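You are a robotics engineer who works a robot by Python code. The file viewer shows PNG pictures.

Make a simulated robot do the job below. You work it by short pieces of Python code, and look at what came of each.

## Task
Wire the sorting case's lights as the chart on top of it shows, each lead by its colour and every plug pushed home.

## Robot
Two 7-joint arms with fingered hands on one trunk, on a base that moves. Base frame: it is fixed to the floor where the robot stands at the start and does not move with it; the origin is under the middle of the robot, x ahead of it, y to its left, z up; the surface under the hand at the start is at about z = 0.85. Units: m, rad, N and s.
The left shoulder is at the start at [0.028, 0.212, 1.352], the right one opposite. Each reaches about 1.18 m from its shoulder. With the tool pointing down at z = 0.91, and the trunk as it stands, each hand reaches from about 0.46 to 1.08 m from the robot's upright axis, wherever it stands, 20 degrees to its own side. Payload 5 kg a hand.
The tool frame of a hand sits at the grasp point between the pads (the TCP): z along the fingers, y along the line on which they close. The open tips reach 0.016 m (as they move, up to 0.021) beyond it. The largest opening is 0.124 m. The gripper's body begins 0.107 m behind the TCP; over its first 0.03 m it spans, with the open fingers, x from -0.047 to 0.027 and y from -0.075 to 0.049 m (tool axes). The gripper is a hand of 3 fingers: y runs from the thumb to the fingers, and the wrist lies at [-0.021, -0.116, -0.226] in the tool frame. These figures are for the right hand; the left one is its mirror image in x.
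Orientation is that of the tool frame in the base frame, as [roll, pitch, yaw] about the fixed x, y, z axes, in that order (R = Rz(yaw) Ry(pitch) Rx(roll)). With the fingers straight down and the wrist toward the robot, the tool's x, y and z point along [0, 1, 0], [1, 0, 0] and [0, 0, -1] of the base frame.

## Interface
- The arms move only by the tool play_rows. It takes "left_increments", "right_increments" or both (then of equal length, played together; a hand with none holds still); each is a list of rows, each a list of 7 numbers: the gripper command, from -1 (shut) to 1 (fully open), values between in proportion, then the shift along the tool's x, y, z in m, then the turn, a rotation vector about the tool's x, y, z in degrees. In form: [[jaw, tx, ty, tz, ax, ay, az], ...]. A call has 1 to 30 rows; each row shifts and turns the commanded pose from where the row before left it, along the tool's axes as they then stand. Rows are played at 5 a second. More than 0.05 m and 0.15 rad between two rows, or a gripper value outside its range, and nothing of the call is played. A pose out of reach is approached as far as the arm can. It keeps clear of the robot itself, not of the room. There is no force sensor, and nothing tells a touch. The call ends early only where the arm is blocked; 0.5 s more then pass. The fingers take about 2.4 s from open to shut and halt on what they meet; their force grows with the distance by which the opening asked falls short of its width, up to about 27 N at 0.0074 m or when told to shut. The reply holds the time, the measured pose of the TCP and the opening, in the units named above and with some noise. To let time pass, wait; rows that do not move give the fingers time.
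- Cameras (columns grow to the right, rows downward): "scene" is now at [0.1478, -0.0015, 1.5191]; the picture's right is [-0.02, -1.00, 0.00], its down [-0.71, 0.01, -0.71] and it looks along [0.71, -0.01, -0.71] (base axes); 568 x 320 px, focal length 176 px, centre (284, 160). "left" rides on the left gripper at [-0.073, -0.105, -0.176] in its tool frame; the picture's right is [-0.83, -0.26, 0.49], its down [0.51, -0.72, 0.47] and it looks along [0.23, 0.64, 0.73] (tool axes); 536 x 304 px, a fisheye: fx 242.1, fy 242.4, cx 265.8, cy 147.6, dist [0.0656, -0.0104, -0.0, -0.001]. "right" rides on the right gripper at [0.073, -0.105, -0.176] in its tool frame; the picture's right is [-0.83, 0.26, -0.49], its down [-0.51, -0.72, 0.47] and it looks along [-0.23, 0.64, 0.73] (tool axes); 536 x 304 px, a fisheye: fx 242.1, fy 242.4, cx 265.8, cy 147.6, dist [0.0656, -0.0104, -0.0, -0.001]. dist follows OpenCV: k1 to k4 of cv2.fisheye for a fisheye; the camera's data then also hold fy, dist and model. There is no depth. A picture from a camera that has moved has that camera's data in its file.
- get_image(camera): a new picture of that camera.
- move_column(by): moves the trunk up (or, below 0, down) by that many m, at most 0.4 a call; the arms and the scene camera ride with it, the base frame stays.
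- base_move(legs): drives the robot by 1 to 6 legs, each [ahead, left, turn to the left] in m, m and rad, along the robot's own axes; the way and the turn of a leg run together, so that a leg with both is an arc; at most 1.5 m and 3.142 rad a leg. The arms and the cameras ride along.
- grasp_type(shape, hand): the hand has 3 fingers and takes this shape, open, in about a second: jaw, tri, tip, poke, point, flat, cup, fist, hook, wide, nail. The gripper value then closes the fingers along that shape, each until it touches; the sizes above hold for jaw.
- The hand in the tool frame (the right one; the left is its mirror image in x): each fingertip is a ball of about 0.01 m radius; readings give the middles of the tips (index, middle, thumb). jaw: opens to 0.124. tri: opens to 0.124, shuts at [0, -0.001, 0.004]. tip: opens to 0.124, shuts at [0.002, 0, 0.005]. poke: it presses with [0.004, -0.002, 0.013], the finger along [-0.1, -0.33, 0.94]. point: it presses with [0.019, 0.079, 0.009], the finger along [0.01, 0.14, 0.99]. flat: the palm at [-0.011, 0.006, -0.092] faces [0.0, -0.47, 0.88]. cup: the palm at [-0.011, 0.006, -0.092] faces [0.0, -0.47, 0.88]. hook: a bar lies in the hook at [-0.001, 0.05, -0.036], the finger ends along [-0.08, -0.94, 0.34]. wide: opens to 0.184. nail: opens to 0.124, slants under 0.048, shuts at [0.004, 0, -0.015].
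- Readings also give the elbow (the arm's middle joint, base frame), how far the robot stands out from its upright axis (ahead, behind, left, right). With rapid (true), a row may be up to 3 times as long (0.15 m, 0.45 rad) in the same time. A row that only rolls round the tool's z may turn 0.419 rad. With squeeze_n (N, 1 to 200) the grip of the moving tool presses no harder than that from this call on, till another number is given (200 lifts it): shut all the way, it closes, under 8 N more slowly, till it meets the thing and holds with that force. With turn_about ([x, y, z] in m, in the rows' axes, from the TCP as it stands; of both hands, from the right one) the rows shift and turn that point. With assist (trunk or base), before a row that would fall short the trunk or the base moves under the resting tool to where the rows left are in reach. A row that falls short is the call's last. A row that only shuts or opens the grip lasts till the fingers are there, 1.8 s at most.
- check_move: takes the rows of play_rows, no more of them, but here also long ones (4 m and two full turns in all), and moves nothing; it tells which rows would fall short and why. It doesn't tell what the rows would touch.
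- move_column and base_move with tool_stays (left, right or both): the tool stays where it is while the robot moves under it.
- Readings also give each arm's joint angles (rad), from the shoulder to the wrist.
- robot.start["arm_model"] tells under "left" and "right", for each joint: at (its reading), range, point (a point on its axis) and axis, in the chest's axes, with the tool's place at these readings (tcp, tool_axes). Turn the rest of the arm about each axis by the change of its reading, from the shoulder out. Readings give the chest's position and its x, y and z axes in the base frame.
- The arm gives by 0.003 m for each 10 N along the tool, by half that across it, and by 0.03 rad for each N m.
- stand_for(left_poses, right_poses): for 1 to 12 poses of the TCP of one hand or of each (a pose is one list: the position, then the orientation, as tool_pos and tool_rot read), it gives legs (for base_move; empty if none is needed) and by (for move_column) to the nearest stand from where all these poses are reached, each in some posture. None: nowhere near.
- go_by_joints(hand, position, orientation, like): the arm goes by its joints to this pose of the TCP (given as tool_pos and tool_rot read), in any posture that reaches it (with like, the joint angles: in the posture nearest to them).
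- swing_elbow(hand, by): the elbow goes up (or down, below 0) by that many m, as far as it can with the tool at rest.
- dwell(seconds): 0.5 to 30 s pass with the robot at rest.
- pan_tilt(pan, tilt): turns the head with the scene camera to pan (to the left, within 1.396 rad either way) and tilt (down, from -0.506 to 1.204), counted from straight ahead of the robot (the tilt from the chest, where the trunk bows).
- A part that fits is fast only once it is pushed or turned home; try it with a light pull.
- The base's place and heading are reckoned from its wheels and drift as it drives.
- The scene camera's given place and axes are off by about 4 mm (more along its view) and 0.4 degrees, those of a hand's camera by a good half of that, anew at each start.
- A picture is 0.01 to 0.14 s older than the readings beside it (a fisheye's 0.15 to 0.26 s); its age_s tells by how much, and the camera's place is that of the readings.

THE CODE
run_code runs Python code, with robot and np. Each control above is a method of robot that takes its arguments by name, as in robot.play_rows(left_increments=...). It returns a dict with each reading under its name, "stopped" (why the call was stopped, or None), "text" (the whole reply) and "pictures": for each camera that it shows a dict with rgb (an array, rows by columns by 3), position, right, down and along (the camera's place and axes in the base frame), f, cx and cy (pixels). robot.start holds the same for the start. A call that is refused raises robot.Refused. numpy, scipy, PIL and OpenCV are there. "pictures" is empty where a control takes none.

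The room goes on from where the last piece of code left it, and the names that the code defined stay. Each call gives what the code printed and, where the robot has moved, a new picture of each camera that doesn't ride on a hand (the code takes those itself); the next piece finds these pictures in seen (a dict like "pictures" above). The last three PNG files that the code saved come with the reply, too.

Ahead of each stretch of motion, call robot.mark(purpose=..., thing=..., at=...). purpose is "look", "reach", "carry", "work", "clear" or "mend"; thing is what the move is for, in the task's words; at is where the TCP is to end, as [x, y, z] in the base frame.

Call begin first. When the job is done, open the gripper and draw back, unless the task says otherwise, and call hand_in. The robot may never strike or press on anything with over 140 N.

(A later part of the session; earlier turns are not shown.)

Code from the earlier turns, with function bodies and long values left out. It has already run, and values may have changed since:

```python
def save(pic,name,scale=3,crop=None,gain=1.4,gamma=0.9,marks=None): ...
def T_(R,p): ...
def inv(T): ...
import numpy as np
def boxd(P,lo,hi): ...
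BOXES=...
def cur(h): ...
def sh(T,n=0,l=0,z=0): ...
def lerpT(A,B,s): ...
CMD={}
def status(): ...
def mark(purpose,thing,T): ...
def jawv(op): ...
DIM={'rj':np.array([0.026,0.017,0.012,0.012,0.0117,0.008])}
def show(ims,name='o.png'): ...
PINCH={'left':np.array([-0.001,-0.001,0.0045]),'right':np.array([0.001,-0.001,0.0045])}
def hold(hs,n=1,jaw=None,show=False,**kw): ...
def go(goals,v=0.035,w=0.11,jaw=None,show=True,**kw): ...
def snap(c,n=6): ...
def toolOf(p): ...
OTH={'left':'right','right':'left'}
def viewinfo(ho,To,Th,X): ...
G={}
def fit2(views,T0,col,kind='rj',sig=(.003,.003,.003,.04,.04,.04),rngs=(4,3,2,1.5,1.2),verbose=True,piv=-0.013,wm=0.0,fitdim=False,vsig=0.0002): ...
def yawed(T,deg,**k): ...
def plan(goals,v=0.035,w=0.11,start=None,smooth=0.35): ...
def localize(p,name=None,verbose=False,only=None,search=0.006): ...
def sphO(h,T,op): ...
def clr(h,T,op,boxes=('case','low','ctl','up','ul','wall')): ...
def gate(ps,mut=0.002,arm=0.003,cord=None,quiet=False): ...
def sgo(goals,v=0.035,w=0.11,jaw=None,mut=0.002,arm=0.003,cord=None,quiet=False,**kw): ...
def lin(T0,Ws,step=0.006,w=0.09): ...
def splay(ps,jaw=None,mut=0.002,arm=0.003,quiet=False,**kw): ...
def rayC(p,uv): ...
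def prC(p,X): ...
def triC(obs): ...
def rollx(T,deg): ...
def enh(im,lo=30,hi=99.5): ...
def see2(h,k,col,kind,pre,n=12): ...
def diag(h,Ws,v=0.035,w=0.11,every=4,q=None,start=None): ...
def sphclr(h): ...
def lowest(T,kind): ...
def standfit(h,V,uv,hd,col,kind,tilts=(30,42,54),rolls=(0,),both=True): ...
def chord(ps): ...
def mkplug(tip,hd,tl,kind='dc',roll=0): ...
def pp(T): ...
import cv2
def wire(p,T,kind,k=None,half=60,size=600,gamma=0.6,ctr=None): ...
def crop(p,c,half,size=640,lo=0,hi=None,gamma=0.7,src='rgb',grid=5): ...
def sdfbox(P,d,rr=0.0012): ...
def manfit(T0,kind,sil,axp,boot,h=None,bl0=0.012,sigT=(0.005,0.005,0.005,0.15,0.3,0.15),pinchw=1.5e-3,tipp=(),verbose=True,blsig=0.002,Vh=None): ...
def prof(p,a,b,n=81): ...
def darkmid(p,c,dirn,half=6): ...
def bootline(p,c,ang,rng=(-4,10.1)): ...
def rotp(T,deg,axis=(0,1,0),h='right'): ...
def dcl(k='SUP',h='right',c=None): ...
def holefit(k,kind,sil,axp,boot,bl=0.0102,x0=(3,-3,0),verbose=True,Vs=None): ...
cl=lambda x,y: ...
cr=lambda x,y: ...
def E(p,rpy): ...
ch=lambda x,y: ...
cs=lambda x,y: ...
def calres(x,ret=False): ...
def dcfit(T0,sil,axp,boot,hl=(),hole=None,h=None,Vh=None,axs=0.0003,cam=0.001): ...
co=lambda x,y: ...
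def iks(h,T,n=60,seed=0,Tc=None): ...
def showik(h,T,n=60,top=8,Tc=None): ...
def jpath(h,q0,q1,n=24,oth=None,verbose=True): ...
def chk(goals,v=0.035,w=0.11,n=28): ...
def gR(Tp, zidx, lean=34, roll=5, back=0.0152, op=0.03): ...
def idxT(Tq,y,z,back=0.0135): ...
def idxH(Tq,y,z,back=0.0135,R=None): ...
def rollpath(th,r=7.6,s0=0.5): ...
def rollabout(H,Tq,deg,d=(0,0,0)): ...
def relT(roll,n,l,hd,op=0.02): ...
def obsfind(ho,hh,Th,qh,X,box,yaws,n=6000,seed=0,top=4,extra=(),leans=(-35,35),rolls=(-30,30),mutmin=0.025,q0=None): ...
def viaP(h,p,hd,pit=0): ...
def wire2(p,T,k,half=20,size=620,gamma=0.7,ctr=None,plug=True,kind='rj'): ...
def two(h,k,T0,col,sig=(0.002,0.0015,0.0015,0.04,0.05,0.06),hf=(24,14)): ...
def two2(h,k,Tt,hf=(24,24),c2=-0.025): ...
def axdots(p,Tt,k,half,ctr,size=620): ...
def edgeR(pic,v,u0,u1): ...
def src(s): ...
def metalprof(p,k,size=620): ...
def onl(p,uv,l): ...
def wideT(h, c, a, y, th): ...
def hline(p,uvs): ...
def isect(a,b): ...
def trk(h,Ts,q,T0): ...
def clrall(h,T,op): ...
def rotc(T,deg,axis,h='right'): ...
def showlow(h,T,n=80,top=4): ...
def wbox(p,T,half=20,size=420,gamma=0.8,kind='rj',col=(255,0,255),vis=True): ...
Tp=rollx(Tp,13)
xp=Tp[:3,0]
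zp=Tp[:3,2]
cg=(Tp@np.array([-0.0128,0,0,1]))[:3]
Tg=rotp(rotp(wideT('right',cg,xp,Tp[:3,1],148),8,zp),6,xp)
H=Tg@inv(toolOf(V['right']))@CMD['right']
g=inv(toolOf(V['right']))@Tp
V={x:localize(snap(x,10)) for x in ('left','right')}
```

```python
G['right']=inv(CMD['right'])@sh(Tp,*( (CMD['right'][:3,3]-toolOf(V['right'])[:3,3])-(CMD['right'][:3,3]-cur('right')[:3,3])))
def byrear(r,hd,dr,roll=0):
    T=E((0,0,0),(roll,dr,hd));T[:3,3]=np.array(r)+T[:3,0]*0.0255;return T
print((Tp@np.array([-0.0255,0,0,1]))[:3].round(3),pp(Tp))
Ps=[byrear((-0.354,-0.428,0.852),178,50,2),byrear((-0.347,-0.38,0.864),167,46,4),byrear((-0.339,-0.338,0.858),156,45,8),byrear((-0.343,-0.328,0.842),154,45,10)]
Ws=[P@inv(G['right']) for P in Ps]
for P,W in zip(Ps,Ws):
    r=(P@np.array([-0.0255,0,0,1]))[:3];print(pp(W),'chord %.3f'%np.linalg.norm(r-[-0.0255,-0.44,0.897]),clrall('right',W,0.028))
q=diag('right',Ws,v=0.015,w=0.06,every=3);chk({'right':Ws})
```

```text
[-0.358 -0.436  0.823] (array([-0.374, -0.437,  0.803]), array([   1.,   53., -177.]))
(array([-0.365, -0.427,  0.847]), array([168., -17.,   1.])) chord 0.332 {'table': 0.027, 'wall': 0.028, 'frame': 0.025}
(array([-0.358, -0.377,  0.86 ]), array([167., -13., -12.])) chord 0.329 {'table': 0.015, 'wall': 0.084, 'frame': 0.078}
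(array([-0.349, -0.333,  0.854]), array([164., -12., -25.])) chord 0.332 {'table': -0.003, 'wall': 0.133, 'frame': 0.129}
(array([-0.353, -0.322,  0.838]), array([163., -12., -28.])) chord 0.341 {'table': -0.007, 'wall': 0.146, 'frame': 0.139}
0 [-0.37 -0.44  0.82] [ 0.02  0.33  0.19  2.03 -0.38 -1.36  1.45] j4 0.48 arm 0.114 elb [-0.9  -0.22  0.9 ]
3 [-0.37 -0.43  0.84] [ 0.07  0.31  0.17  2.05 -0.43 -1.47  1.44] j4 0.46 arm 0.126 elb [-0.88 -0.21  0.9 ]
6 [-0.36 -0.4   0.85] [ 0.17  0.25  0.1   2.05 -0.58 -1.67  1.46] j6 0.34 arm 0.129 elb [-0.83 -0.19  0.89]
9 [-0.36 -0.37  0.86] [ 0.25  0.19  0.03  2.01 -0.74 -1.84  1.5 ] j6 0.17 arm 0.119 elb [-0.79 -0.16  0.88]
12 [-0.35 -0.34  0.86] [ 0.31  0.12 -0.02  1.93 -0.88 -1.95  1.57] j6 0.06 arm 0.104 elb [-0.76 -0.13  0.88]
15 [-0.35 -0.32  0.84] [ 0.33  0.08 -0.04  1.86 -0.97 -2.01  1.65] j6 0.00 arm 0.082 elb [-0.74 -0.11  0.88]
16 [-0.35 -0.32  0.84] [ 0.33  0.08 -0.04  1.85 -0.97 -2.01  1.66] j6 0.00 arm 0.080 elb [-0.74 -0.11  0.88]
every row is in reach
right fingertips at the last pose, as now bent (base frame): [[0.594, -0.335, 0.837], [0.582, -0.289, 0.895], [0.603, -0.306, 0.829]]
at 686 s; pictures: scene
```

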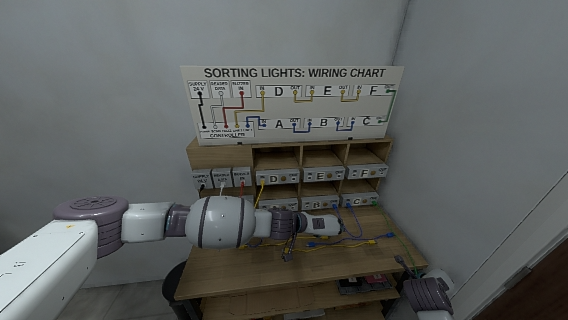

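```python
Ps=[byrear((-0.354,-0.428,0.852),180,50,2),byrear((-0.348,-0.38,0.862),174,47,3),byrear((-0.343,-0.340,0.857),167,46,5),byrear((-0.346,-0.330,0.841),166,46,6)]
Ws=[P@inv(G['right']) for P in Ps]
for P,W in zip(Ps,Ws):
    r=(P@np.array([-0.0255,0,0,1]))[:3];print(pp(W),'chord %.3f'%np.linalg.norm(r-[-0.0255,-0.44,0.897]),clrall('right',W,0.014),clrall('right',W,0.028))
P,r_=sphO('right',Ws[-1],0.028);d=boxd(P,*BOXES['table'])-r_;i=np.argsort(d)[:3];print(i,P[i].round(3),r_[i],d[i].round(3))
q=diag('right',Ws,v=0.015,w=0.06,every=6)
```

```text
(array([-0.365, -0.428,  0.847]), array([168., -17.,   3.])) chord 0.332 {'table': 0.028, 'wall': 0.03, 'frame': 0.027} {'table': 0.028, 'wall': 0.027, 'frame': 0.025}
(array([-0.359, -0.378,  0.858]), array([168., -14.,  -4.])) chord 0.330 {'table': 0.021, 'wall': 0.083, 'frame': 0.075} {'table': 0.02, 'wall': 0.08, 'frame': 0.073}
(array([-0.354, -0.337,  0.853]), array([166., -13., -12.])) chord 0.335 {'table': 0.011, 'wall': 0.128, 'frame': 0.12} {'table': 0.01, 'wall': 0.125, 'frame': 0.118}
(array([-0.357, -0.327,  0.837]), array([165., -13., -14.])) chord 0.343 {'table': 0.01, 'wall': 0.14, 'frame': 0.131} {'table': 0.009, 'wall': 0.136, 'frame': 0.128}
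[6 5 4] [[-0.349 -0.28   0.85 ]
 [-0.349 -0.294  0.836]
 [-0.349 -0.305  0.827]] [0.015  0.012  0.0105] [0.009 0.012 0.014]
0 [-0.37 -0.44  0.82] [ 0.02  0.33  0.19  2.03 -0.38 -1.36  1.45] j4 0.48 arm 0.114 elb [-0.9  -0.22  0.9 ]
6 [-0.36 -0.39  0.85] [ 0.15  0.26  0.09  2.07 -0.55 -1.65  1.43] j6 0.36 arm 0.136 elb [-0.84 -0.19  0.89]
12 [-0.36 -0.33  0.84] [ 0.23  0.14 -0.04  1.99 -0.81 -1.84  1.55] j6 0.17 arm 0.097 elb [-0.8  -0.14  0.88]
13 [-0.36 -0.33  0.84] [ 0.23  0.14 -0.04  1.99 -0.82 -1.84  1.56] j6 0.17 arm 0.094 elb [-0.8  -0.13  0.88]
at 686 s; pictures: none, as the robot has not moved
```

```python
mark('mend','the green lead',Ws[-1])
sgo({'right':Ws},v=0.014,w=0.06)
V={x:localize(snap(x,10)) for x in ('left','right')};status()
save(V['left'],'l.png',2,gain=1.3);save(V['right'],'r.png',2,gain=1.3)
show([wbox(V['right'],Ps[-1],36,600),wbox(V['left'],Ps[-1],24,600)])
```

```text
rows 15 {'right': [0.094, 0.016, 0.167, 0.0]} mut 0.052 cord {'right': 0.146} OK
t 688.8
 left at [-0.2201 -0.1177  0.9841] off [ 1.9  1.6 -1.6] mm [-0.  -0.3 -0. ] deg open 0.0234 clr 0.182/0.132 q [ 1.52  0.54 -1.75  1.87  0.26 -0.21  0.37] tips [[-1.0, 21.3, 4.8], [0.3, -23.2, 4.0]]
 right at [-0.3573 -0.3263  0.8362] off [-0.5  0.3 -0.7] mm [-0. -0. -0.] deg open 0.0129 clr 0.092/0.017 q [ 0.22  0.14 -0.04  1.99 -0.82 -1.84  1.57] tips [[3.4, 13.9, 4.8], [0.5, -17.1, 2.5]]
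at 689 s; pictures: scene, l.png, r.png, o.png
```

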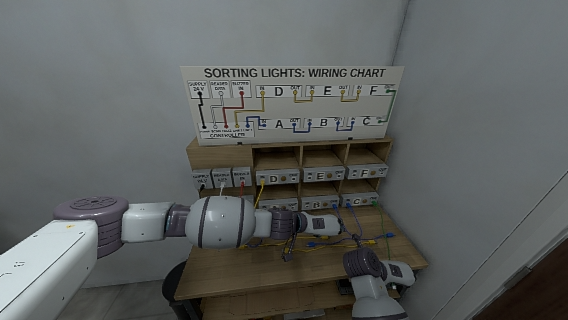

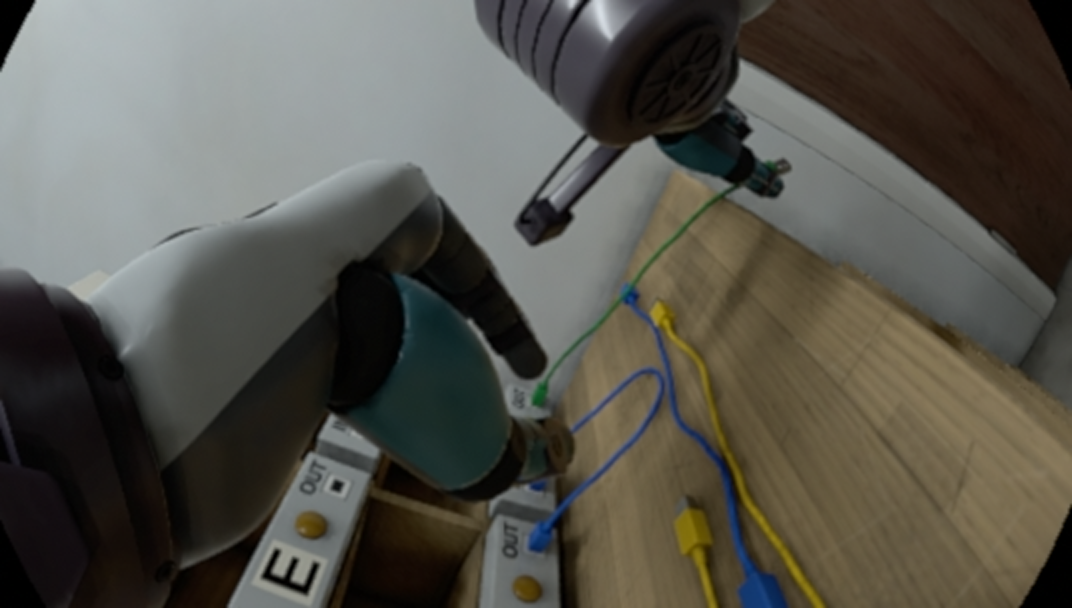

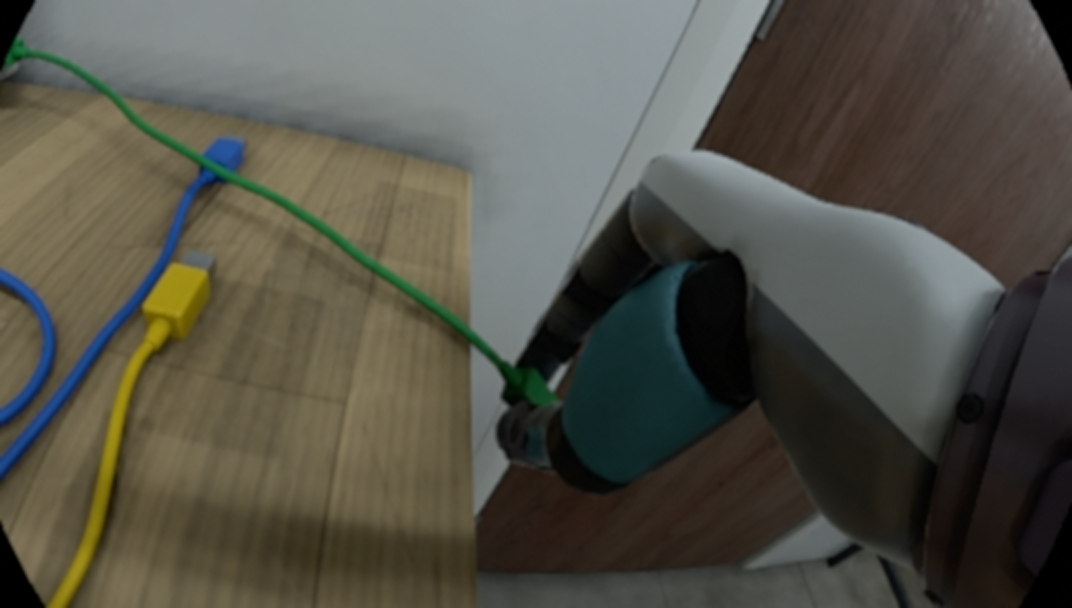

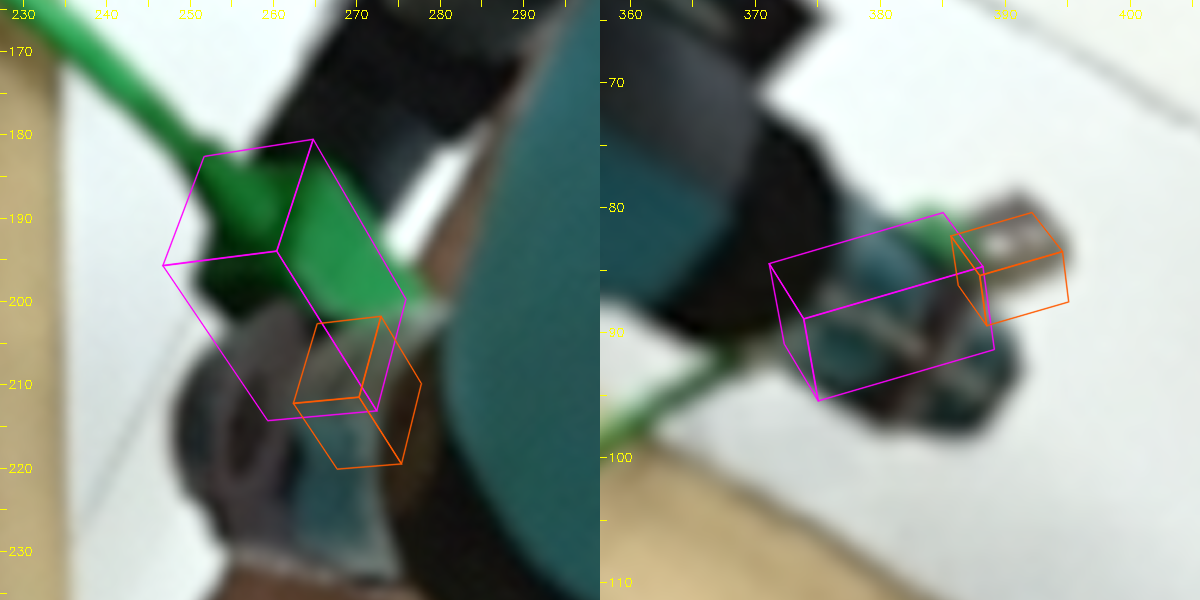

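```python
hold(['right'],1,jaw={'right':jawv(0.034)})
V={x:localize(snap(x,10)) for x in ('left','right')};status()
save(V['right'],'r.png',2,gain=1.3)
show([wbox(V['right'],Ps[-1],36,600),wbox(V['left'],Ps[-1],24,600)])
```

```text
t 690.8
 left at [-0.2202 -0.1176  0.9841] off [ 1.8  1.7 -1.6] mm [-0.  -0.3 -0. ] deg open 0.0234 clr 0.182/0.132 q [ 1.52  0.54 -1.75  1.87  0.26 -0.21  0.37] tips [[-1.0, 21.3, 4.8], [0.3, -23.2, 4.0]]
 right at [-0.3572 -0.3265  0.8361] off [-0.4  0.1 -0.8] mm [-0. -0. -0.] deg open 0.0350 clr 0.092/0.016 q [ 0.22  0.14 -0.04  1.99 -0.82 -1.84  1.57] tips [[2.4, 27.6, 5.3], [-0.3, -27.9, 3.2]]
at 691 s; pictures: scene, r.png, o.png
```

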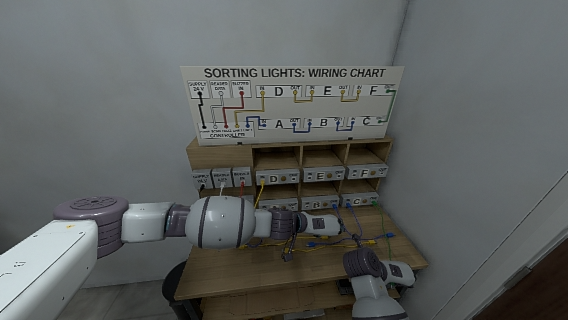

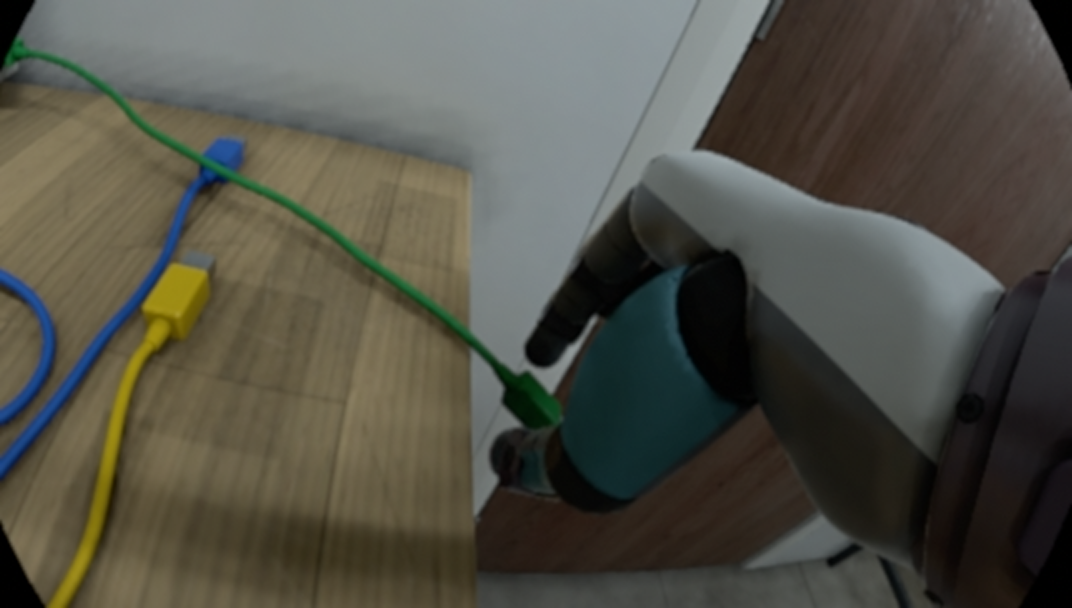

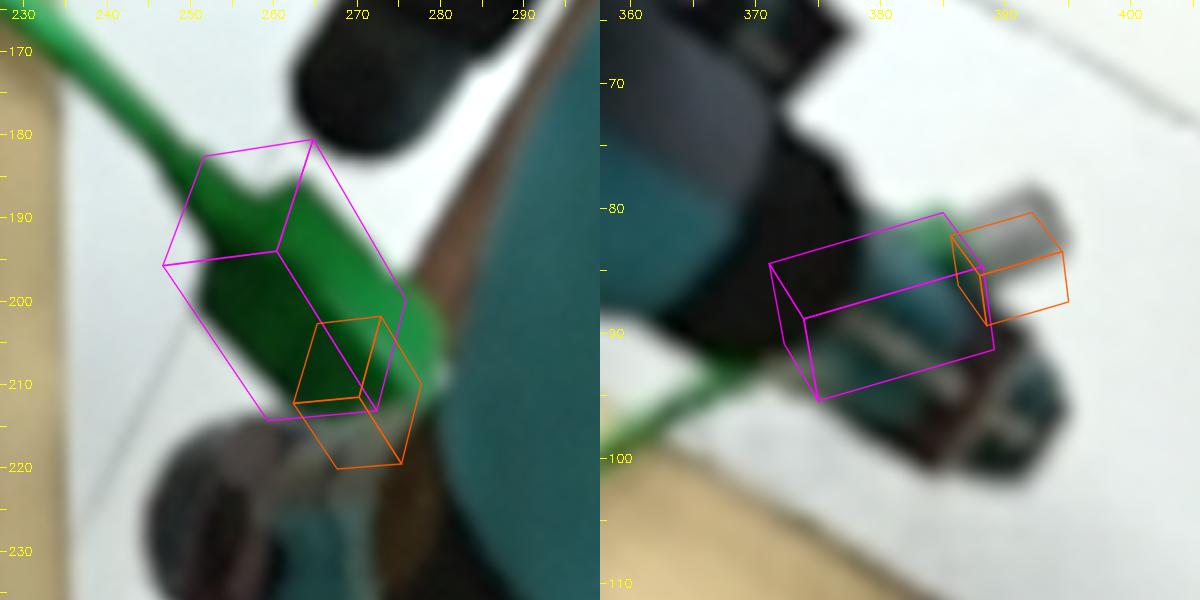

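```python
T0=byrear((-0.345,-0.330,0.841),158,34,3)
Tp=fit2([V['left'],V['right']],T0,'green','rj',sig=(0.002,0.002,0.002,0.1,0.12,0.12),rngs=(4,3,2,1.5,1.2),wm=0.6)
show([wbox(V['right'],Tp,24,600,0.6),wbox(V['left'],Tp,20,600)])
xp=Tp[:3,0];zp=Tp[:3,2];cg=(Tp@np.array([-0.015,0,0,1]))[:3];print(cg.round(4))
for th,rl,sk in [(33,0,0),(33,8,0),(33,8,8),(33,8,-8),(28,8,0),(28,12,0)]:
    T2=rotp(rotp(wideT('right',cg,xp,-Tp[:3,1],th),rl,xp),sk,zp);print(th,rl,sk,clrall('right',T2,0.028));showlow('right',T2,80,2)
```

```text
plug [-0.3666 -0.3188  0.8269] rpy [ -0.3  28.7 162.3] d [ 2.6 -3.1  0.9] sd [0.5 1.  0.9] [3.8 2.9 3.3] n [17, 33] mad px 0.09 
[-0.3541 -0.3228  0.8342]
33 0 0 {'table': 0.007, 'wall': 0.069, 'frame': 0.054}
(array([-0.353, -0.322,  0.839]), array([180.,  -4., 162.])) 7
    [ 0.42  0.37  0.34  1.67  1.02 -2.01 -1.36] lim 0.00 arm -0.023 hand 0.032 [-0.73 -0.26  0.92]
    [ 0.42  0.37  0.34  1.67  1.02 -2.01 -1.36] lim 0.00 arm -0.023 hand 0.032 [-0.73 -0.26  0.92]
33 8 0 {'table': 0.002, 'wall': 0.095, 'frame': 0.082}
(array([-0.352, -0.322,  0.838]), array([-173.,   -4.,  158.])) 7
    [ 0.37  0.52  0.18  1.73  1.07 -1.84 -1.19] lim 0.16 arm 0.001 hand 0.027 [-0.76 -0.32  0.95]
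    [ 0.42  0.34  0.33  1.73  0.87 -2.01 -1.31] lim 0.00 arm 0.002 hand 0.027 [-0.73 -0.25  0.92]
33 8 8 {'table': 0.004, 'wall': 0.1, 'frame': 0.085}
(array([-0.352, -0.321,  0.838]), array([-169.,   -4.,  165.])) 8
    [ 0.39  0.58  0.08  1.73  1.08 -1.85 -1.23] lim 0.16 arm 0.012 hand 0.024 [-0.76 -0.34  0.96]
    [ 0.42  0.41  0.23  1.73  0.89 -2.01 -1.35] lim 0.00 arm 0.017 hand 0.024 [-0.73 -0.28  0.93]
33 8 -8 {'table': 0.0, 'wall': 0.084, 'frame': 0.081}
(array([-0.352, -0.322,  0.839]), array([-177.,   -5.,  151.])) 6
    [ 0.42  0.27  0.43  1.74  0.85 -2.01 -1.27] lim 0.00 arm -0.011 hand 0.029 [-0.72 -0.22  0.91]
    [ 0.42  0.27  0.43  1.74  0.85 -2.01 -1.27] lim 0.00 arm -0.011 hand 0.029 [-0.72 -0.22  0.91]
28 8 0 {'table': 0.004, 'wall': 0.1, 'frame': 0.087}
(array([-0.353, -0.322,  0.839]), array([-173.,    1.,  159.])) 7
    [ 0.33  0.49  0.22  1.79  1.02 -1.82 -1.25] lim 0.19 arm 0.008 hand 0.028 [-0.78 -0.3   0.94]
    [ 0.4   0.27  0.39  1.79  0.79 -2.01 -1.4 ] lim 0.00 arm 0.009 hand 0.028 [-0.73 -0.22  0.91]
28 12 0 {'table': 0.001, 'wall': 0.109, 'frame': 0.102}
(array([-0.353, -0.322,  0.838]), array([-170.,    1.,  157.])) 5
    [ 0.33  0.48  0.2   1.81  0.96 -1.82 -1.2 ] lim 0.19 arm 0.022 hand 0.025 [-0.78 -0.3   0.94]
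    [ 0.4   0.26  0.38  1.81  0.71 -2.01 -1.39] lim 0.00 arm 0.023 hand 0.025 [-0.73 -0.21  0.9 ]
at 691 s; pictures: o.png
```

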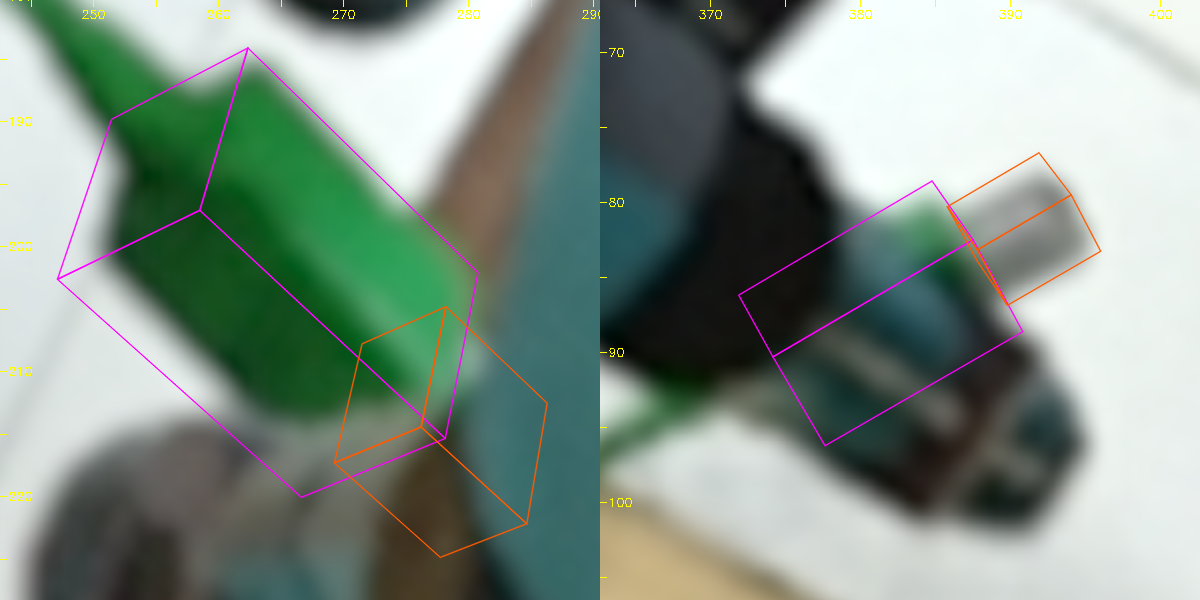

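```python
show([wbox(V['right'],rollx(Tp,r),22,420,0.55) for r in (-12,-4,6)])
cg=(Tp@np.array([-0.0128,0,0,1]))[:3]
Tg=rotp(wideT('right',cg,xp,Tp[:3,1],178),11,zp);Tg=rotp(Tg,-2,xp);print(pp(Tg),pp(CMD['right']),clrall('right',Tg,0.034))
Gr=inv(Tg)@Tp
def byc(c,hd,dr,roll=0):
    T=E((0,0,0),(roll,dr,hd));T[:3,3]=np.array(c)+T[:3,0]*0.0128;return T
Ps=[byc((-0.347,-0.315,0.868),160,27),byc((-0.325,-0.275,0.892),148,25),byc((-0.283,-0.225,0.886),134,24),byc((-0.272,-0.216,0.8675),131,22)]
Ws=[P@inv(Gr) for P in Ps]
for P,W in zip(Ps,Ws):
    r=(P@np.array([-0.0255,0,0,1]))[:3];print(pp(W),'chord %.3f'%np.linalg.norm(r-[-0.0255,-0.44,0.897]),clrall('right',W,0.014),'low %.4f'%lowest(P,'rj'))
q=diag('right',[Tg]+Ws,v=0.02,w=0.07,every=4);chk({'right':[Tg]+Ws})
Lp=yawed(CMD['left'],10,n=0.02,l=0.26,z=0.01)
print(viewinfo('left',Lp,Ws[-1],np.array([-0.272,-0.216,0.858])))
gate(plan({'right':[Tg]+Ws,'left':[Lp,Lp,Lp,Lp,Lp]},0.02,0.07))
```

```text
(array([-0.359, -0.323,  0.837]), array([176., -27.,  -5.])) (array([-0.357, -0.327,  0.837]), array([165., -13., -14.])) {'table': 0.018, 'wall': 0.125, 'frame': 0.113}
(array([-0.35 , -0.315,  0.872]), array([176., -25.,  -8.])) chord 0.334 {'table': 0.015, 'wall': 0.138, 'frame': 0.127} low 0.8542
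(array([-0.328, -0.275,  0.896]), array([177., -23., -20.])) chord 0.330 {'table': 0.029, 'wall': 0.185, 'frame': 0.178} low 0.8790
(array([-0.286, -0.224,  0.89 ]), array([177., -22., -34.])) chord 0.324 {'table': 0.023, 'wall': 0.244, 'frame': 0.247} low 0.8734
(array([-0.274, -0.215,  0.871]), array([178., -20., -37.])) chord 0.322 {'table': 0.004, 'wall': 0.254, 'frame': 0.26} low 0.8556
0 [-0.36 -0.33  0.84] [ 0.22  0.14 -0.04  1.99 -0.82 -1.84  1.56] j6 0.16 arm 0.094 elb [-0.8  -0.14  0.88]
4 [-0.36 -0.33  0.84] [ 0.17  0.15 -0.01  2.06 -0.72 -1.74  1.59] j6 0.27 arm 0.112 elb [-0.83 -0.14  0.88]
8 [-0.36 -0.32  0.84] [ 0.07  0.17  0.06  2.16 -0.53 -1.57  1.62] j4 0.36 arm 0.142 elb [-0.87 -0.14  0.88]
12 [-0.33 -0.29  0.89] [ 0.24  0.08 -0.01  2.14 -0.71 -1.83  1.62] j6 0.18 arm 0.161 elb [-0.79 -0.11  0.87]
16 [-0.29 -0.23  0.89] [ 0.39 -0.05 -0.08  1.96 -0.92 -2.    1.77] j6 0.01 arm 0.116 elb [-0.71 -0.05  0.89]
20 [-0.27 -0.22  0.87] [ 0.45 -0.14 -0.04  1.84 -0.99 -2.01  1.83] j6 0.00 arm 0.090 elb [-0.68 -0.02  0.9 ]
right hand would fall short: row 10, 11, 12, 13 (row 10: the arm would meet the other arm; short by 0.013 m and 0.052 rad; the last pose is in reach with the trunk moved by -0.05 m; with assist the robot looks for a place from which the rows are in reach)
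right fingertips at the last pose, as now bent (base frame): [[0.651, -0.23, 0.867], [0.638, -0.183, 0.92], [0.678, -0.181, 0.866]]
{'uv': array([348.46811753,  75.67668674]), 'free': np.float64(75.67668914794922), 'los': np.float64(0.0012945553305245203), 'dist': np.float64(0.5481921372925151), 'dir': array([-0.14109495,  0.93299059,  0.33109028])}
rows 31 {'right': [0.09, 0.017, 0.0, 0.0], 'left': [0.183, 0.134, 0.426, 0.0]} mut 0.051 cord {'right': 0.081, 'left': 0.061} OK
at 691 s; pictures: scene, o.png
```

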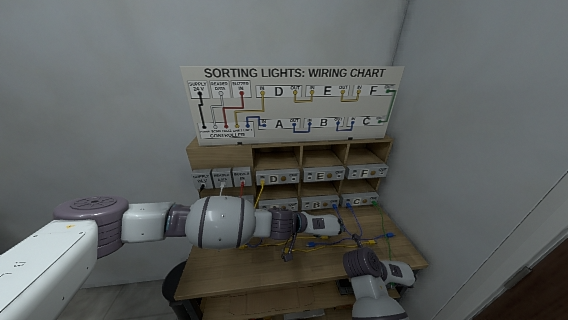

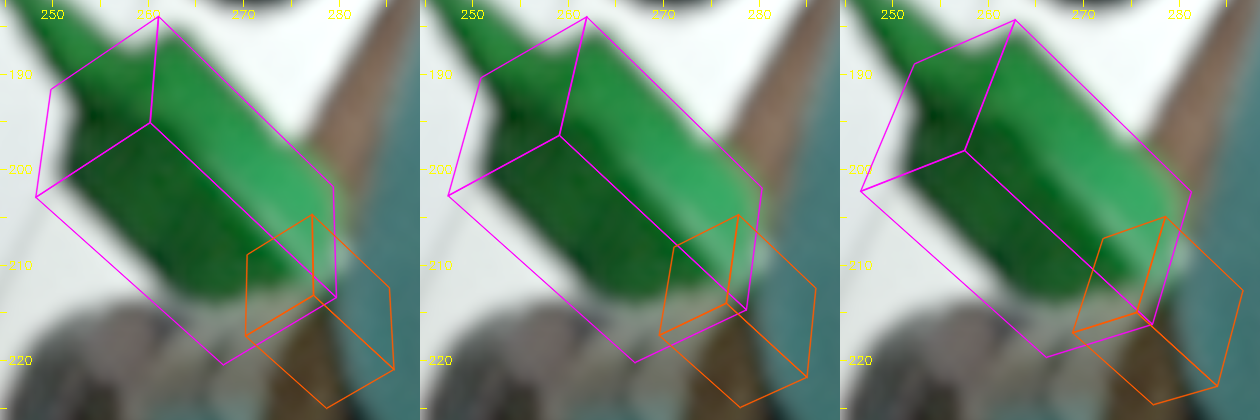

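```python
Tp=rollx(Tp,-7);xp=Tp[:3,0];zp=Tp[:3,2]
Tg=rotp(wideT('right',cg,xp,Tp[:3,1],192),11,zp);print(pp(Tg),clrall('right',Tg,0.034))
Gr=inv(Tg)@Tp
Ps=[byc((-0.347,-0.315,0.868),160,27,-6),byc((-0.325,-0.275,0.892),148,25,-4),byc((-0.283,-0.225,0.886),134,24,-1),byc((-0.272,-0.216,0.8675),131,22,0)]
Ws=[P@inv(Gr) for P in Ps]
print([pp(W) for W in Ws],clrall('right',Ws[-1],0.014),clrall('right',Ws[-1],0.03))
q=diag('right',[Tg]+Ws,v=0.02,w=0.07,every=5)
Lp=yawed(CMD['left'],10,n=0.03,l=0.26,z=0.01)
r=chk({'right':[Tg]+Ws,'left':[lerpT(CMD['left'],Lp,0.5),Lp,Lp,Lp,Lp]},0.02,0.07)
```

```text
(array([-0.36 , -0.323,  0.836]), array([-179.,  -42.,   -5.])) {'table': 0.019, 'wall': 0.121, 'frame': 0.106}
[(array([-0.351, -0.316,  0.871]), array([-180.,  -40.,   -8.])), (array([-0.329, -0.275,  0.895]), array([179., -37., -20.])), (array([-0.286, -0.224,  0.889]), array([176., -36., -33.])), (array([-0.275, -0.215,  0.871]), array([175., -34., -36.]))] {'table': 0.004, 'wall': 0.259, 'frame': 0.267} {'table': 0.003, 'wall': 0.254, 'frame': 0.263}
0 [-0.36 -0.33  0.84] [ 0.22  0.14 -0.04  1.99 -0.82 -1.84  1.56] j6 0.16 arm 0.094 elb [-0.8  -0.14  0.88]
5 [-0.36 -0.33  0.84] [ 0.15  0.15 -0.01  2.06 -0.72 -1.71  1.63] j6 0.29 arm 0.112 elb [-0.83 -0.14  0.88]
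10 [-0.36 -0.32  0.84] [-0.01  0.17  0.08  2.16 -0.52 -1.4   1.76] j4 0.35 arm 0.142 elb [-0.91 -0.14  0.89]
15 [-0.35 -0.31  0.88] [ 0.02  0.14  0.06  2.22 -0.55 -1.43  1.79] j4 0.29 arm 0.161 elb [-0.89 -0.13  0.88]
20 [-0.31 -0.25  0.89] [ 0.23 -0.05 -0.08  2.08 -0.94 -1.72  1.89] j6 0.29 arm 0.136 elb [-0.79 -0.05  0.87]
25 [-0.28 -0.22  0.87] [ 0.35 -0.14 -0.1   1.87 -1.1  -1.84  2.01] j6 0.17 arm 0.096 elb [-0.72 -0.01  0.89]
26 [-0.28 -0.21  0.87] [ 0.36 -0.15 -0.1   1.87 -1.1  -1.84  2.02] j6 0.16 arm 0.094 elb [-0.72 -0.    0.89]
every row is in reach
left fingertips at the last pose, as now bent (base frame): [[0.703, 0.137, 0.998], [0.677, 0.184, 1.041], [0.705, 0.178, 0.983]]
right fingertips at the last pose, as now bent (base frame): [[0.651, -0.23, 0.869], [0.629, -0.175, 0.91], [0.678, -0.182, 0.865]]
at 691 s; pictures: scene
```

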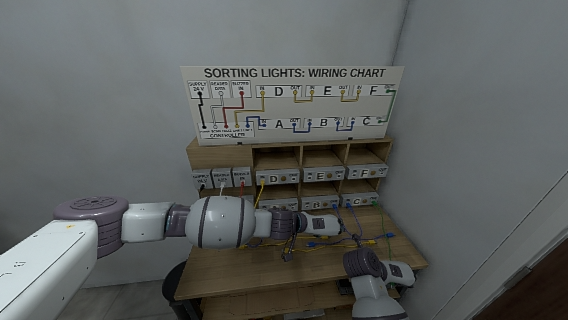

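```python
cg=(Tp@np.array([-0.0152,0,0,1]))[:3]
Tg=wideT('right',cg,xp,Tp[:3,1],182);print(pp(Tg),clrall('right',Tg,0.034))
def hp(c,lean,yaw=0,roll=180):
    T=E(c,(roll,-lean,yaw));T[:3,3]-=T[:3,:3]@PINCH['right'];return T
Ws=[hp((-0.345,-0.33,0.875),33,-15,184),hp((-0.315,-0.345,0.95),45,-12),hp((-0.27,-0.365,1.03),62,-9),hp((-0.19,-0.39,1.095),80,-5),hp((-0.10,-0.41,1.115),100,0),hp((-0.08,-0.415,1.11),118,0)]
for W in Ws: print(pp(W),'chord %.3f'%np.linalg.norm(W[:3,3]-[-0.0255,-0.44,0.897]),np.round(clr('right',W,0.014),3))
q=diag('right',[Tg]+Ws,v=0.03,w=0.09,every=3)
F1=hp((-0.06,-0.43,1.085),60);F2=hp((-0.035,-0.44,1.077),35)
q=diag('right',[F1,F2],v=0.03,w=0.09,every=4,q=q,start={'right':Ws[-1]})
gate(plan({'right':[Tg]+Ws+[F1,F2]},0.03,0.09));r=chk({'right':[Tg]+Ws+[F1,F2]})
```

```text
(array([-0.357, -0.323,  0.837]), array([-173.,  -31.,  -18.])) {'table': 0.013, 'wall': 0.122, 'frame': 0.108}
(array([-0.348, -0.33 ,  0.878]), array([-176.,  -33.,  -15.])) chord 0.342 [ 0.121 14.     0.011]
(array([-0.319, -0.345,  0.952]), array([180., -45., -12.])) chord 0.313 [ 0.11  14.     0.087]
(array([-0.275, -0.365,  1.031]), array([180., -62.,  -9.])) chord 0.293 [ 0.089 14.     0.167]
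(array([-0.195, -0.391,  1.095]), array([180., -80.,  -5.])) chord 0.265 [ 0.06  14.     0.221]
(array([-0.104, -0.411,  1.113]), array([ -0., -80., 180.])) chord 0.232 [ 0.034 14.     0.188]
(array([-0.084, -0.416,  1.107]), array([ -0., -62., 180.])) chord 0.219 [ 0.029 14.     0.139]
0 [-0.36 -0.33  0.84] [ 0.22  0.14 -0.04  1.99 -0.82 -1.84  1.56] j6 0.16 arm 0.094 elb [-0.8  -0.14  0.88]
3 [-0.36 -0.33  0.84] [ 0.21  0.14 -0.02  2.02 -0.77 -1.81  1.58] j6 0.20 arm 0.103 elb [-0.81 -0.13  0.88]
6 [-0.36 -0.33  0.84] [ 0.15  0.12  0.05  2.09 -0.64 -1.7   1.64] j6 0.30 arm 0.124 elb [-0.83 -0.12  0.88]
9 [-0.36 -0.32  0.84] [ 0.08  0.1   0.15  2.16 -0.45 -1.55  1.7 ] j4 0.35 arm 0.147 elb [-0.87 -0.11  0.88]
12 [-0.33 -0.34  0.92] [ 0.11  0.13  0.14  2.24 -0.49 -1.51  1.71] j4 0.27 arm 0.187 elb [-0.85 -0.13  0.88]
15 [-0.3  -0.35  0.99] [ 0.14  0.15  0.16  2.27 -0.49 -1.35  1.78] j4 0.24 arm 0.198 elb [-0.84 -0.14  0.88]
18 [-0.25 -0.37  1.05] [ 0.19  0.18  0.19  2.23 -0.46 -1.14  1.89] j4 0.28 arm 0.176 elb [-0.82 -0.16  0.88]
21 [-0.19 -0.39  1.1 ] [ 0.28  0.18  0.21  2.1  -0.48 -0.88  2.02] j4 0.41 arm 0.154 elb [-0.78 -0.17  0.88]
24 [-0.13 -0.41  1.11] [ 0.39  0.12  0.26  1.89 -0.59 -0.52  2.2 ] j2 0.52 arm 0.126 elb [-0.73 -0.14  0.89]
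27 [-0.09 -0.41  1.11] [ 0.52 -0.09  0.46  1.7  -0.81 -0.1   2.34] j2 0.31 arm 0.070 elb [-0.66 -0.06  0.9 ]
30 [-0.09 -0.42  1.11] [ 0.64 -0.23  0.66  1.59 -0.86  0.18  2.31] j2 0.17 arm 0.042 elb [-0.6  -0.    0.93]
32 [-0.08 -0.42  1.11] [ 0.67 -0.25  0.69  1.57 -0.85  0.23  2.29] j2 0.15 arm 0.037 elb [-0.59  0.    0.94]
0 [-0.08 -0.42  1.11] [ 0.67 -0.25  0.69  1.57 -0.85  0.23  2.29] j2 0.15 arm 0.037 elb [-0.59  0.    0.94]
4 [-0.08 -0.42  1.1 ] [ 0.56 -0.12  0.5   1.64 -0.87 -0.04  2.38] j2 0.28 arm 0.057 elb [-0.64 -0.05  0.91]
8 [-0.07 -0.42  1.1 ] [ 0.47  0.24  0.17  1.77 -0.56 -0.6   2.26] j2 0.64 arm 0.108 elb [-0.7  -0.2   0.91]
12 [-0.07 -0.43  1.09] [ 0.53  0.4   0.05  1.81 -0.3  -0.99  2.01] j4 0.70 arm 0.092 elb [-0.68 -0.27  0.94]
16 [-0.06 -0.43  1.08] [ 0.68  0.47 -0.04  1.76 -0.15 -1.32  1.79] j6 0.69 arm 0.078 elb [-0.63 -0.31  0.98]
20 [-0.04 -0.44  1.08] [ 0.85  0.49 -0.12  1.62 -0.09 -1.54  1.63] j6 0.46 arm 0.077 elb [-0.58 -0.32  1.03]
22 [-0.04 -0.44  1.08] [ 0.87  0.49 -0.13  1.59 -0.09 -1.57  1.61] j6 0.44 arm 0.079 elb [-0.57 -0.32  1.03]
rows 54 {'right': [0.042, 0.004, 0.164, 0.0]} mut 0.053 cord {'right': 0.082} OK
every row is in reach
right fingertips at the last pose, as now bent (base frame): [[0.93, -0.427, 1.077], [0.879, -0.402, 1.12], [0.921, -0.373, 1.077]]
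at 691 s; pictures: scene
```

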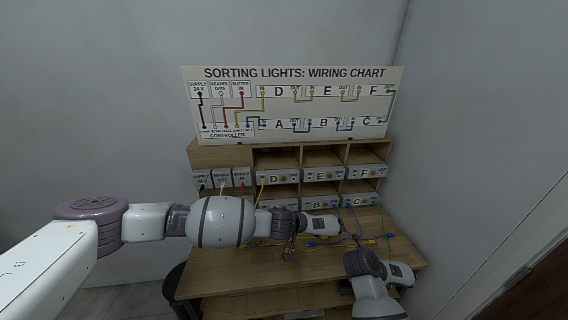

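```python
Vold=V
H=Tg@inv(toolOf(V['right']))@cur('right')
mark('reach','the green lead',H)
sgo({'right':[H]},v=0.01,w=0.08)
V={x:localize(snap(x,12)) for x in ('left','right')};status()
Tp2=fit2([V['left'],V['right'],Vold['right']],Tp,'green','rj',sig=(0.002,0.002,0.002,0.08,0.08,0.08),rngs=(3,2,1.5,1.2),wm=0.6)
g=inv(toolOf(V['right']))@Tp2;e=(g@np.array([-0.0152,0,0,1]))[:3]-PINCH['right'];print('pinch off',(e*1000).round(1),'plug frame',(g[:3,:3].T@e*1000).round(1),'y_p in tool',g[:3,1].round(2))
show([wbox(V['right'],Tp2,28,600,0.6),wbox(V['left'],Tp2,20,600)])
```

```text
rows 10 {'right': [0.094, 0.017, 0.164, 0.0]} mut 0.053 cord {'right': 0.146} OK
t 692.9
 left at [-0.2204 -0.1177  0.9839] off [ 1.6  1.6 -1.8] mm [-0.  -0.3 -0. ] deg open 0.0234 clr 0.182/0.131 q [ 1.52  0.54 -1.75  1.87  0.26 -0.21  0.37] tips [[-1.0, 21.3, 4.8], [0.3, -23.2, 4.0]]
 right at [-0.3552 -0.323   0.8371] off [ 1.6  1.  -0.6] mm [-0.1  0.1 -0.2] deg open 0.0350 clr 0.142/0.035 q [ 0.06  0.21  0.08  2.16 -0.39 -1.59  1.83] tips [[2.4, 27.6, 5.3], [-0.3, -27.9, 3.2]]
plug [-0.3665 -0.3172  0.828 ] rpy [ -8.6  28.8 159.7] d [-0.2 -1.2  1. ] sd [0.3 0.5 0.5] [2.8 1.5 1.6] n [16, 30, 32] mad px 0.13 
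pinch off [ 0.7 -1.2 -2.5] plug frame [-0.6 -1.2  2.5] y_p in tool [-0.04  1.    0.  ]
at 693 s; pictures: scene, o.png
```

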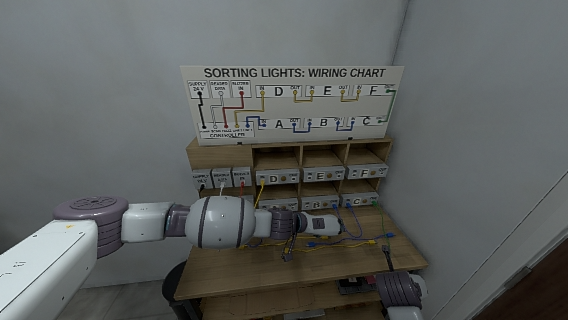

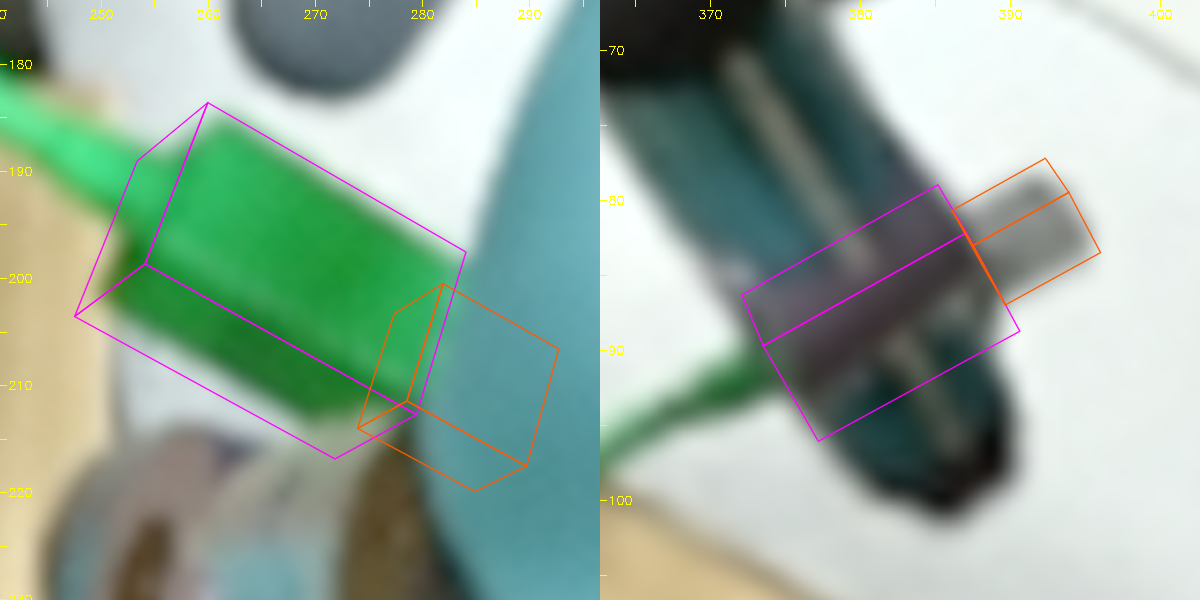

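```python
H=CMD['right']@T_(np.eye(3),e*np.array([1,1,0.85]))
H=rotp(H,-2,Tp2[:3,2])
mark('reach','the green lead',H)
go({'right':[H]},v=0.004,show=False)
hold(['right'],1,jaw={'right':-1},squeeze_n=4)
status()
V={x:localize(snap(x,10)) for x in ('left','right')}
show([wbox(V['right'],Tp2,32,600,0.6),wbox(V['left'],Tp2,20,600)])
```

```text
t 695.3
 left at [-0.2202 -0.1176  0.9841] off [ 1.8  1.7 -1.6] mm [-0.  -0.3 -0. ] deg open 0.0234 clr 0.182/0.132 q [ 1.52  0.54 -1.75  1.87  0.26 -0.21  0.37] tips [[-1.0, 21.3, 4.8], [0.3, -23.2, 4.0]]
 right at [-0.3565 -0.3227  0.8399] off [ 0.5  0.1 -0.1] mm [-0.2 -0.2  0.1] deg open 0.0096 clr 0.144/0.036 q [ 0.08  0.22  0.07  2.16 -0.38 -1.63  1.86] tips [[3.2, 12.8, 6.3], [-0.4, -20.7, 4.0]]
at 695 s; pictures: scene, o.png
```

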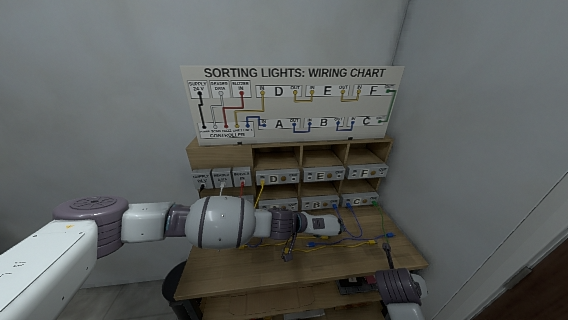

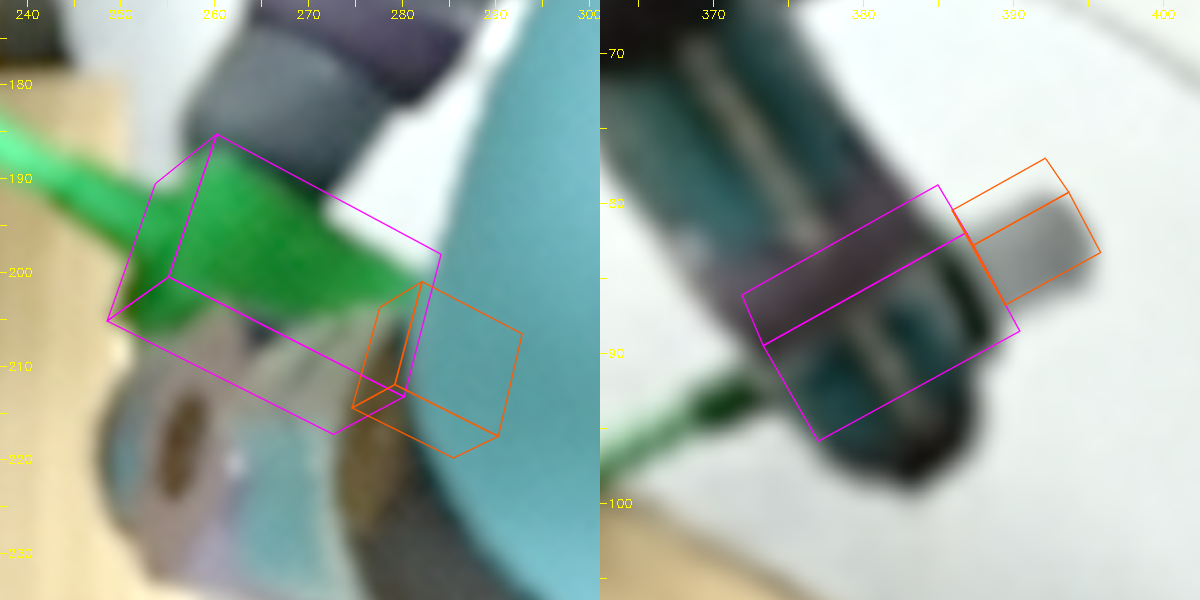

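```python
Ws=[hp((-0.343,-0.328,0.872),32,-17,185),hp((-0.315,-0.345,0.945),40,-13,182),hp((-0.285,-0.36,1.0),50,-10)]
mark('carry','the green lead',hp((-0.035,-0.44,1.077),35))
sgo({'right':Ws},v=0.015,w=0.06)
V={x:localize(snap(x,8)) for x in ('left','right')};status()
save(V['left'],'l.png',2,gain=1.3);save(V['right'],'r.png',2,gain=1.3)
def pinchv(h,V,hf=(36,24)):
    c=(toolOf(V[h])@np.r_[PINCH[h],1])[:3];return [crop(V[h],prC(V[h],c)[0],hf[0],600,gamma=0.7)[0],crop(V[OTH[h]],prC(V[OTH[h]],c)[0],hf[1],600)[0]]
show(pinchv('right',V))
```

```text
rows 18 {'right': [0.145, 0.037, 0.245, 0.0]} mut 0.107 cord {'right': 0.144} OK
t 699.0
 left at [-0.2202 -0.1178  0.9839] off [ 1.8  1.5 -1.8] mm [-0.  -0.3 -0. ] deg open 0.0234 clr 0.182/0.132 q [ 1.52  0.54 -1.75  1.87  0.26 -0.21  0.37] tips [[-1.0, 21.3, 4.8], [0.3, -23.2, 4.0]]
 right at [-0.2886 -0.36    1.0018] off [ 0.6  0.2 -0.3] mm [-0.5 -0.1 -0. ] deg open 0.0094 clr 0.191/0.096 q [ 0.18  0.32  0.08  2.26 -0.42 -1.51  1.86] tips [[3.2, 12.8, 6.3], [-0.4, -20.7, 4.0]]
at 699 s; pictures: scene, l.png, r.png, o.png
```

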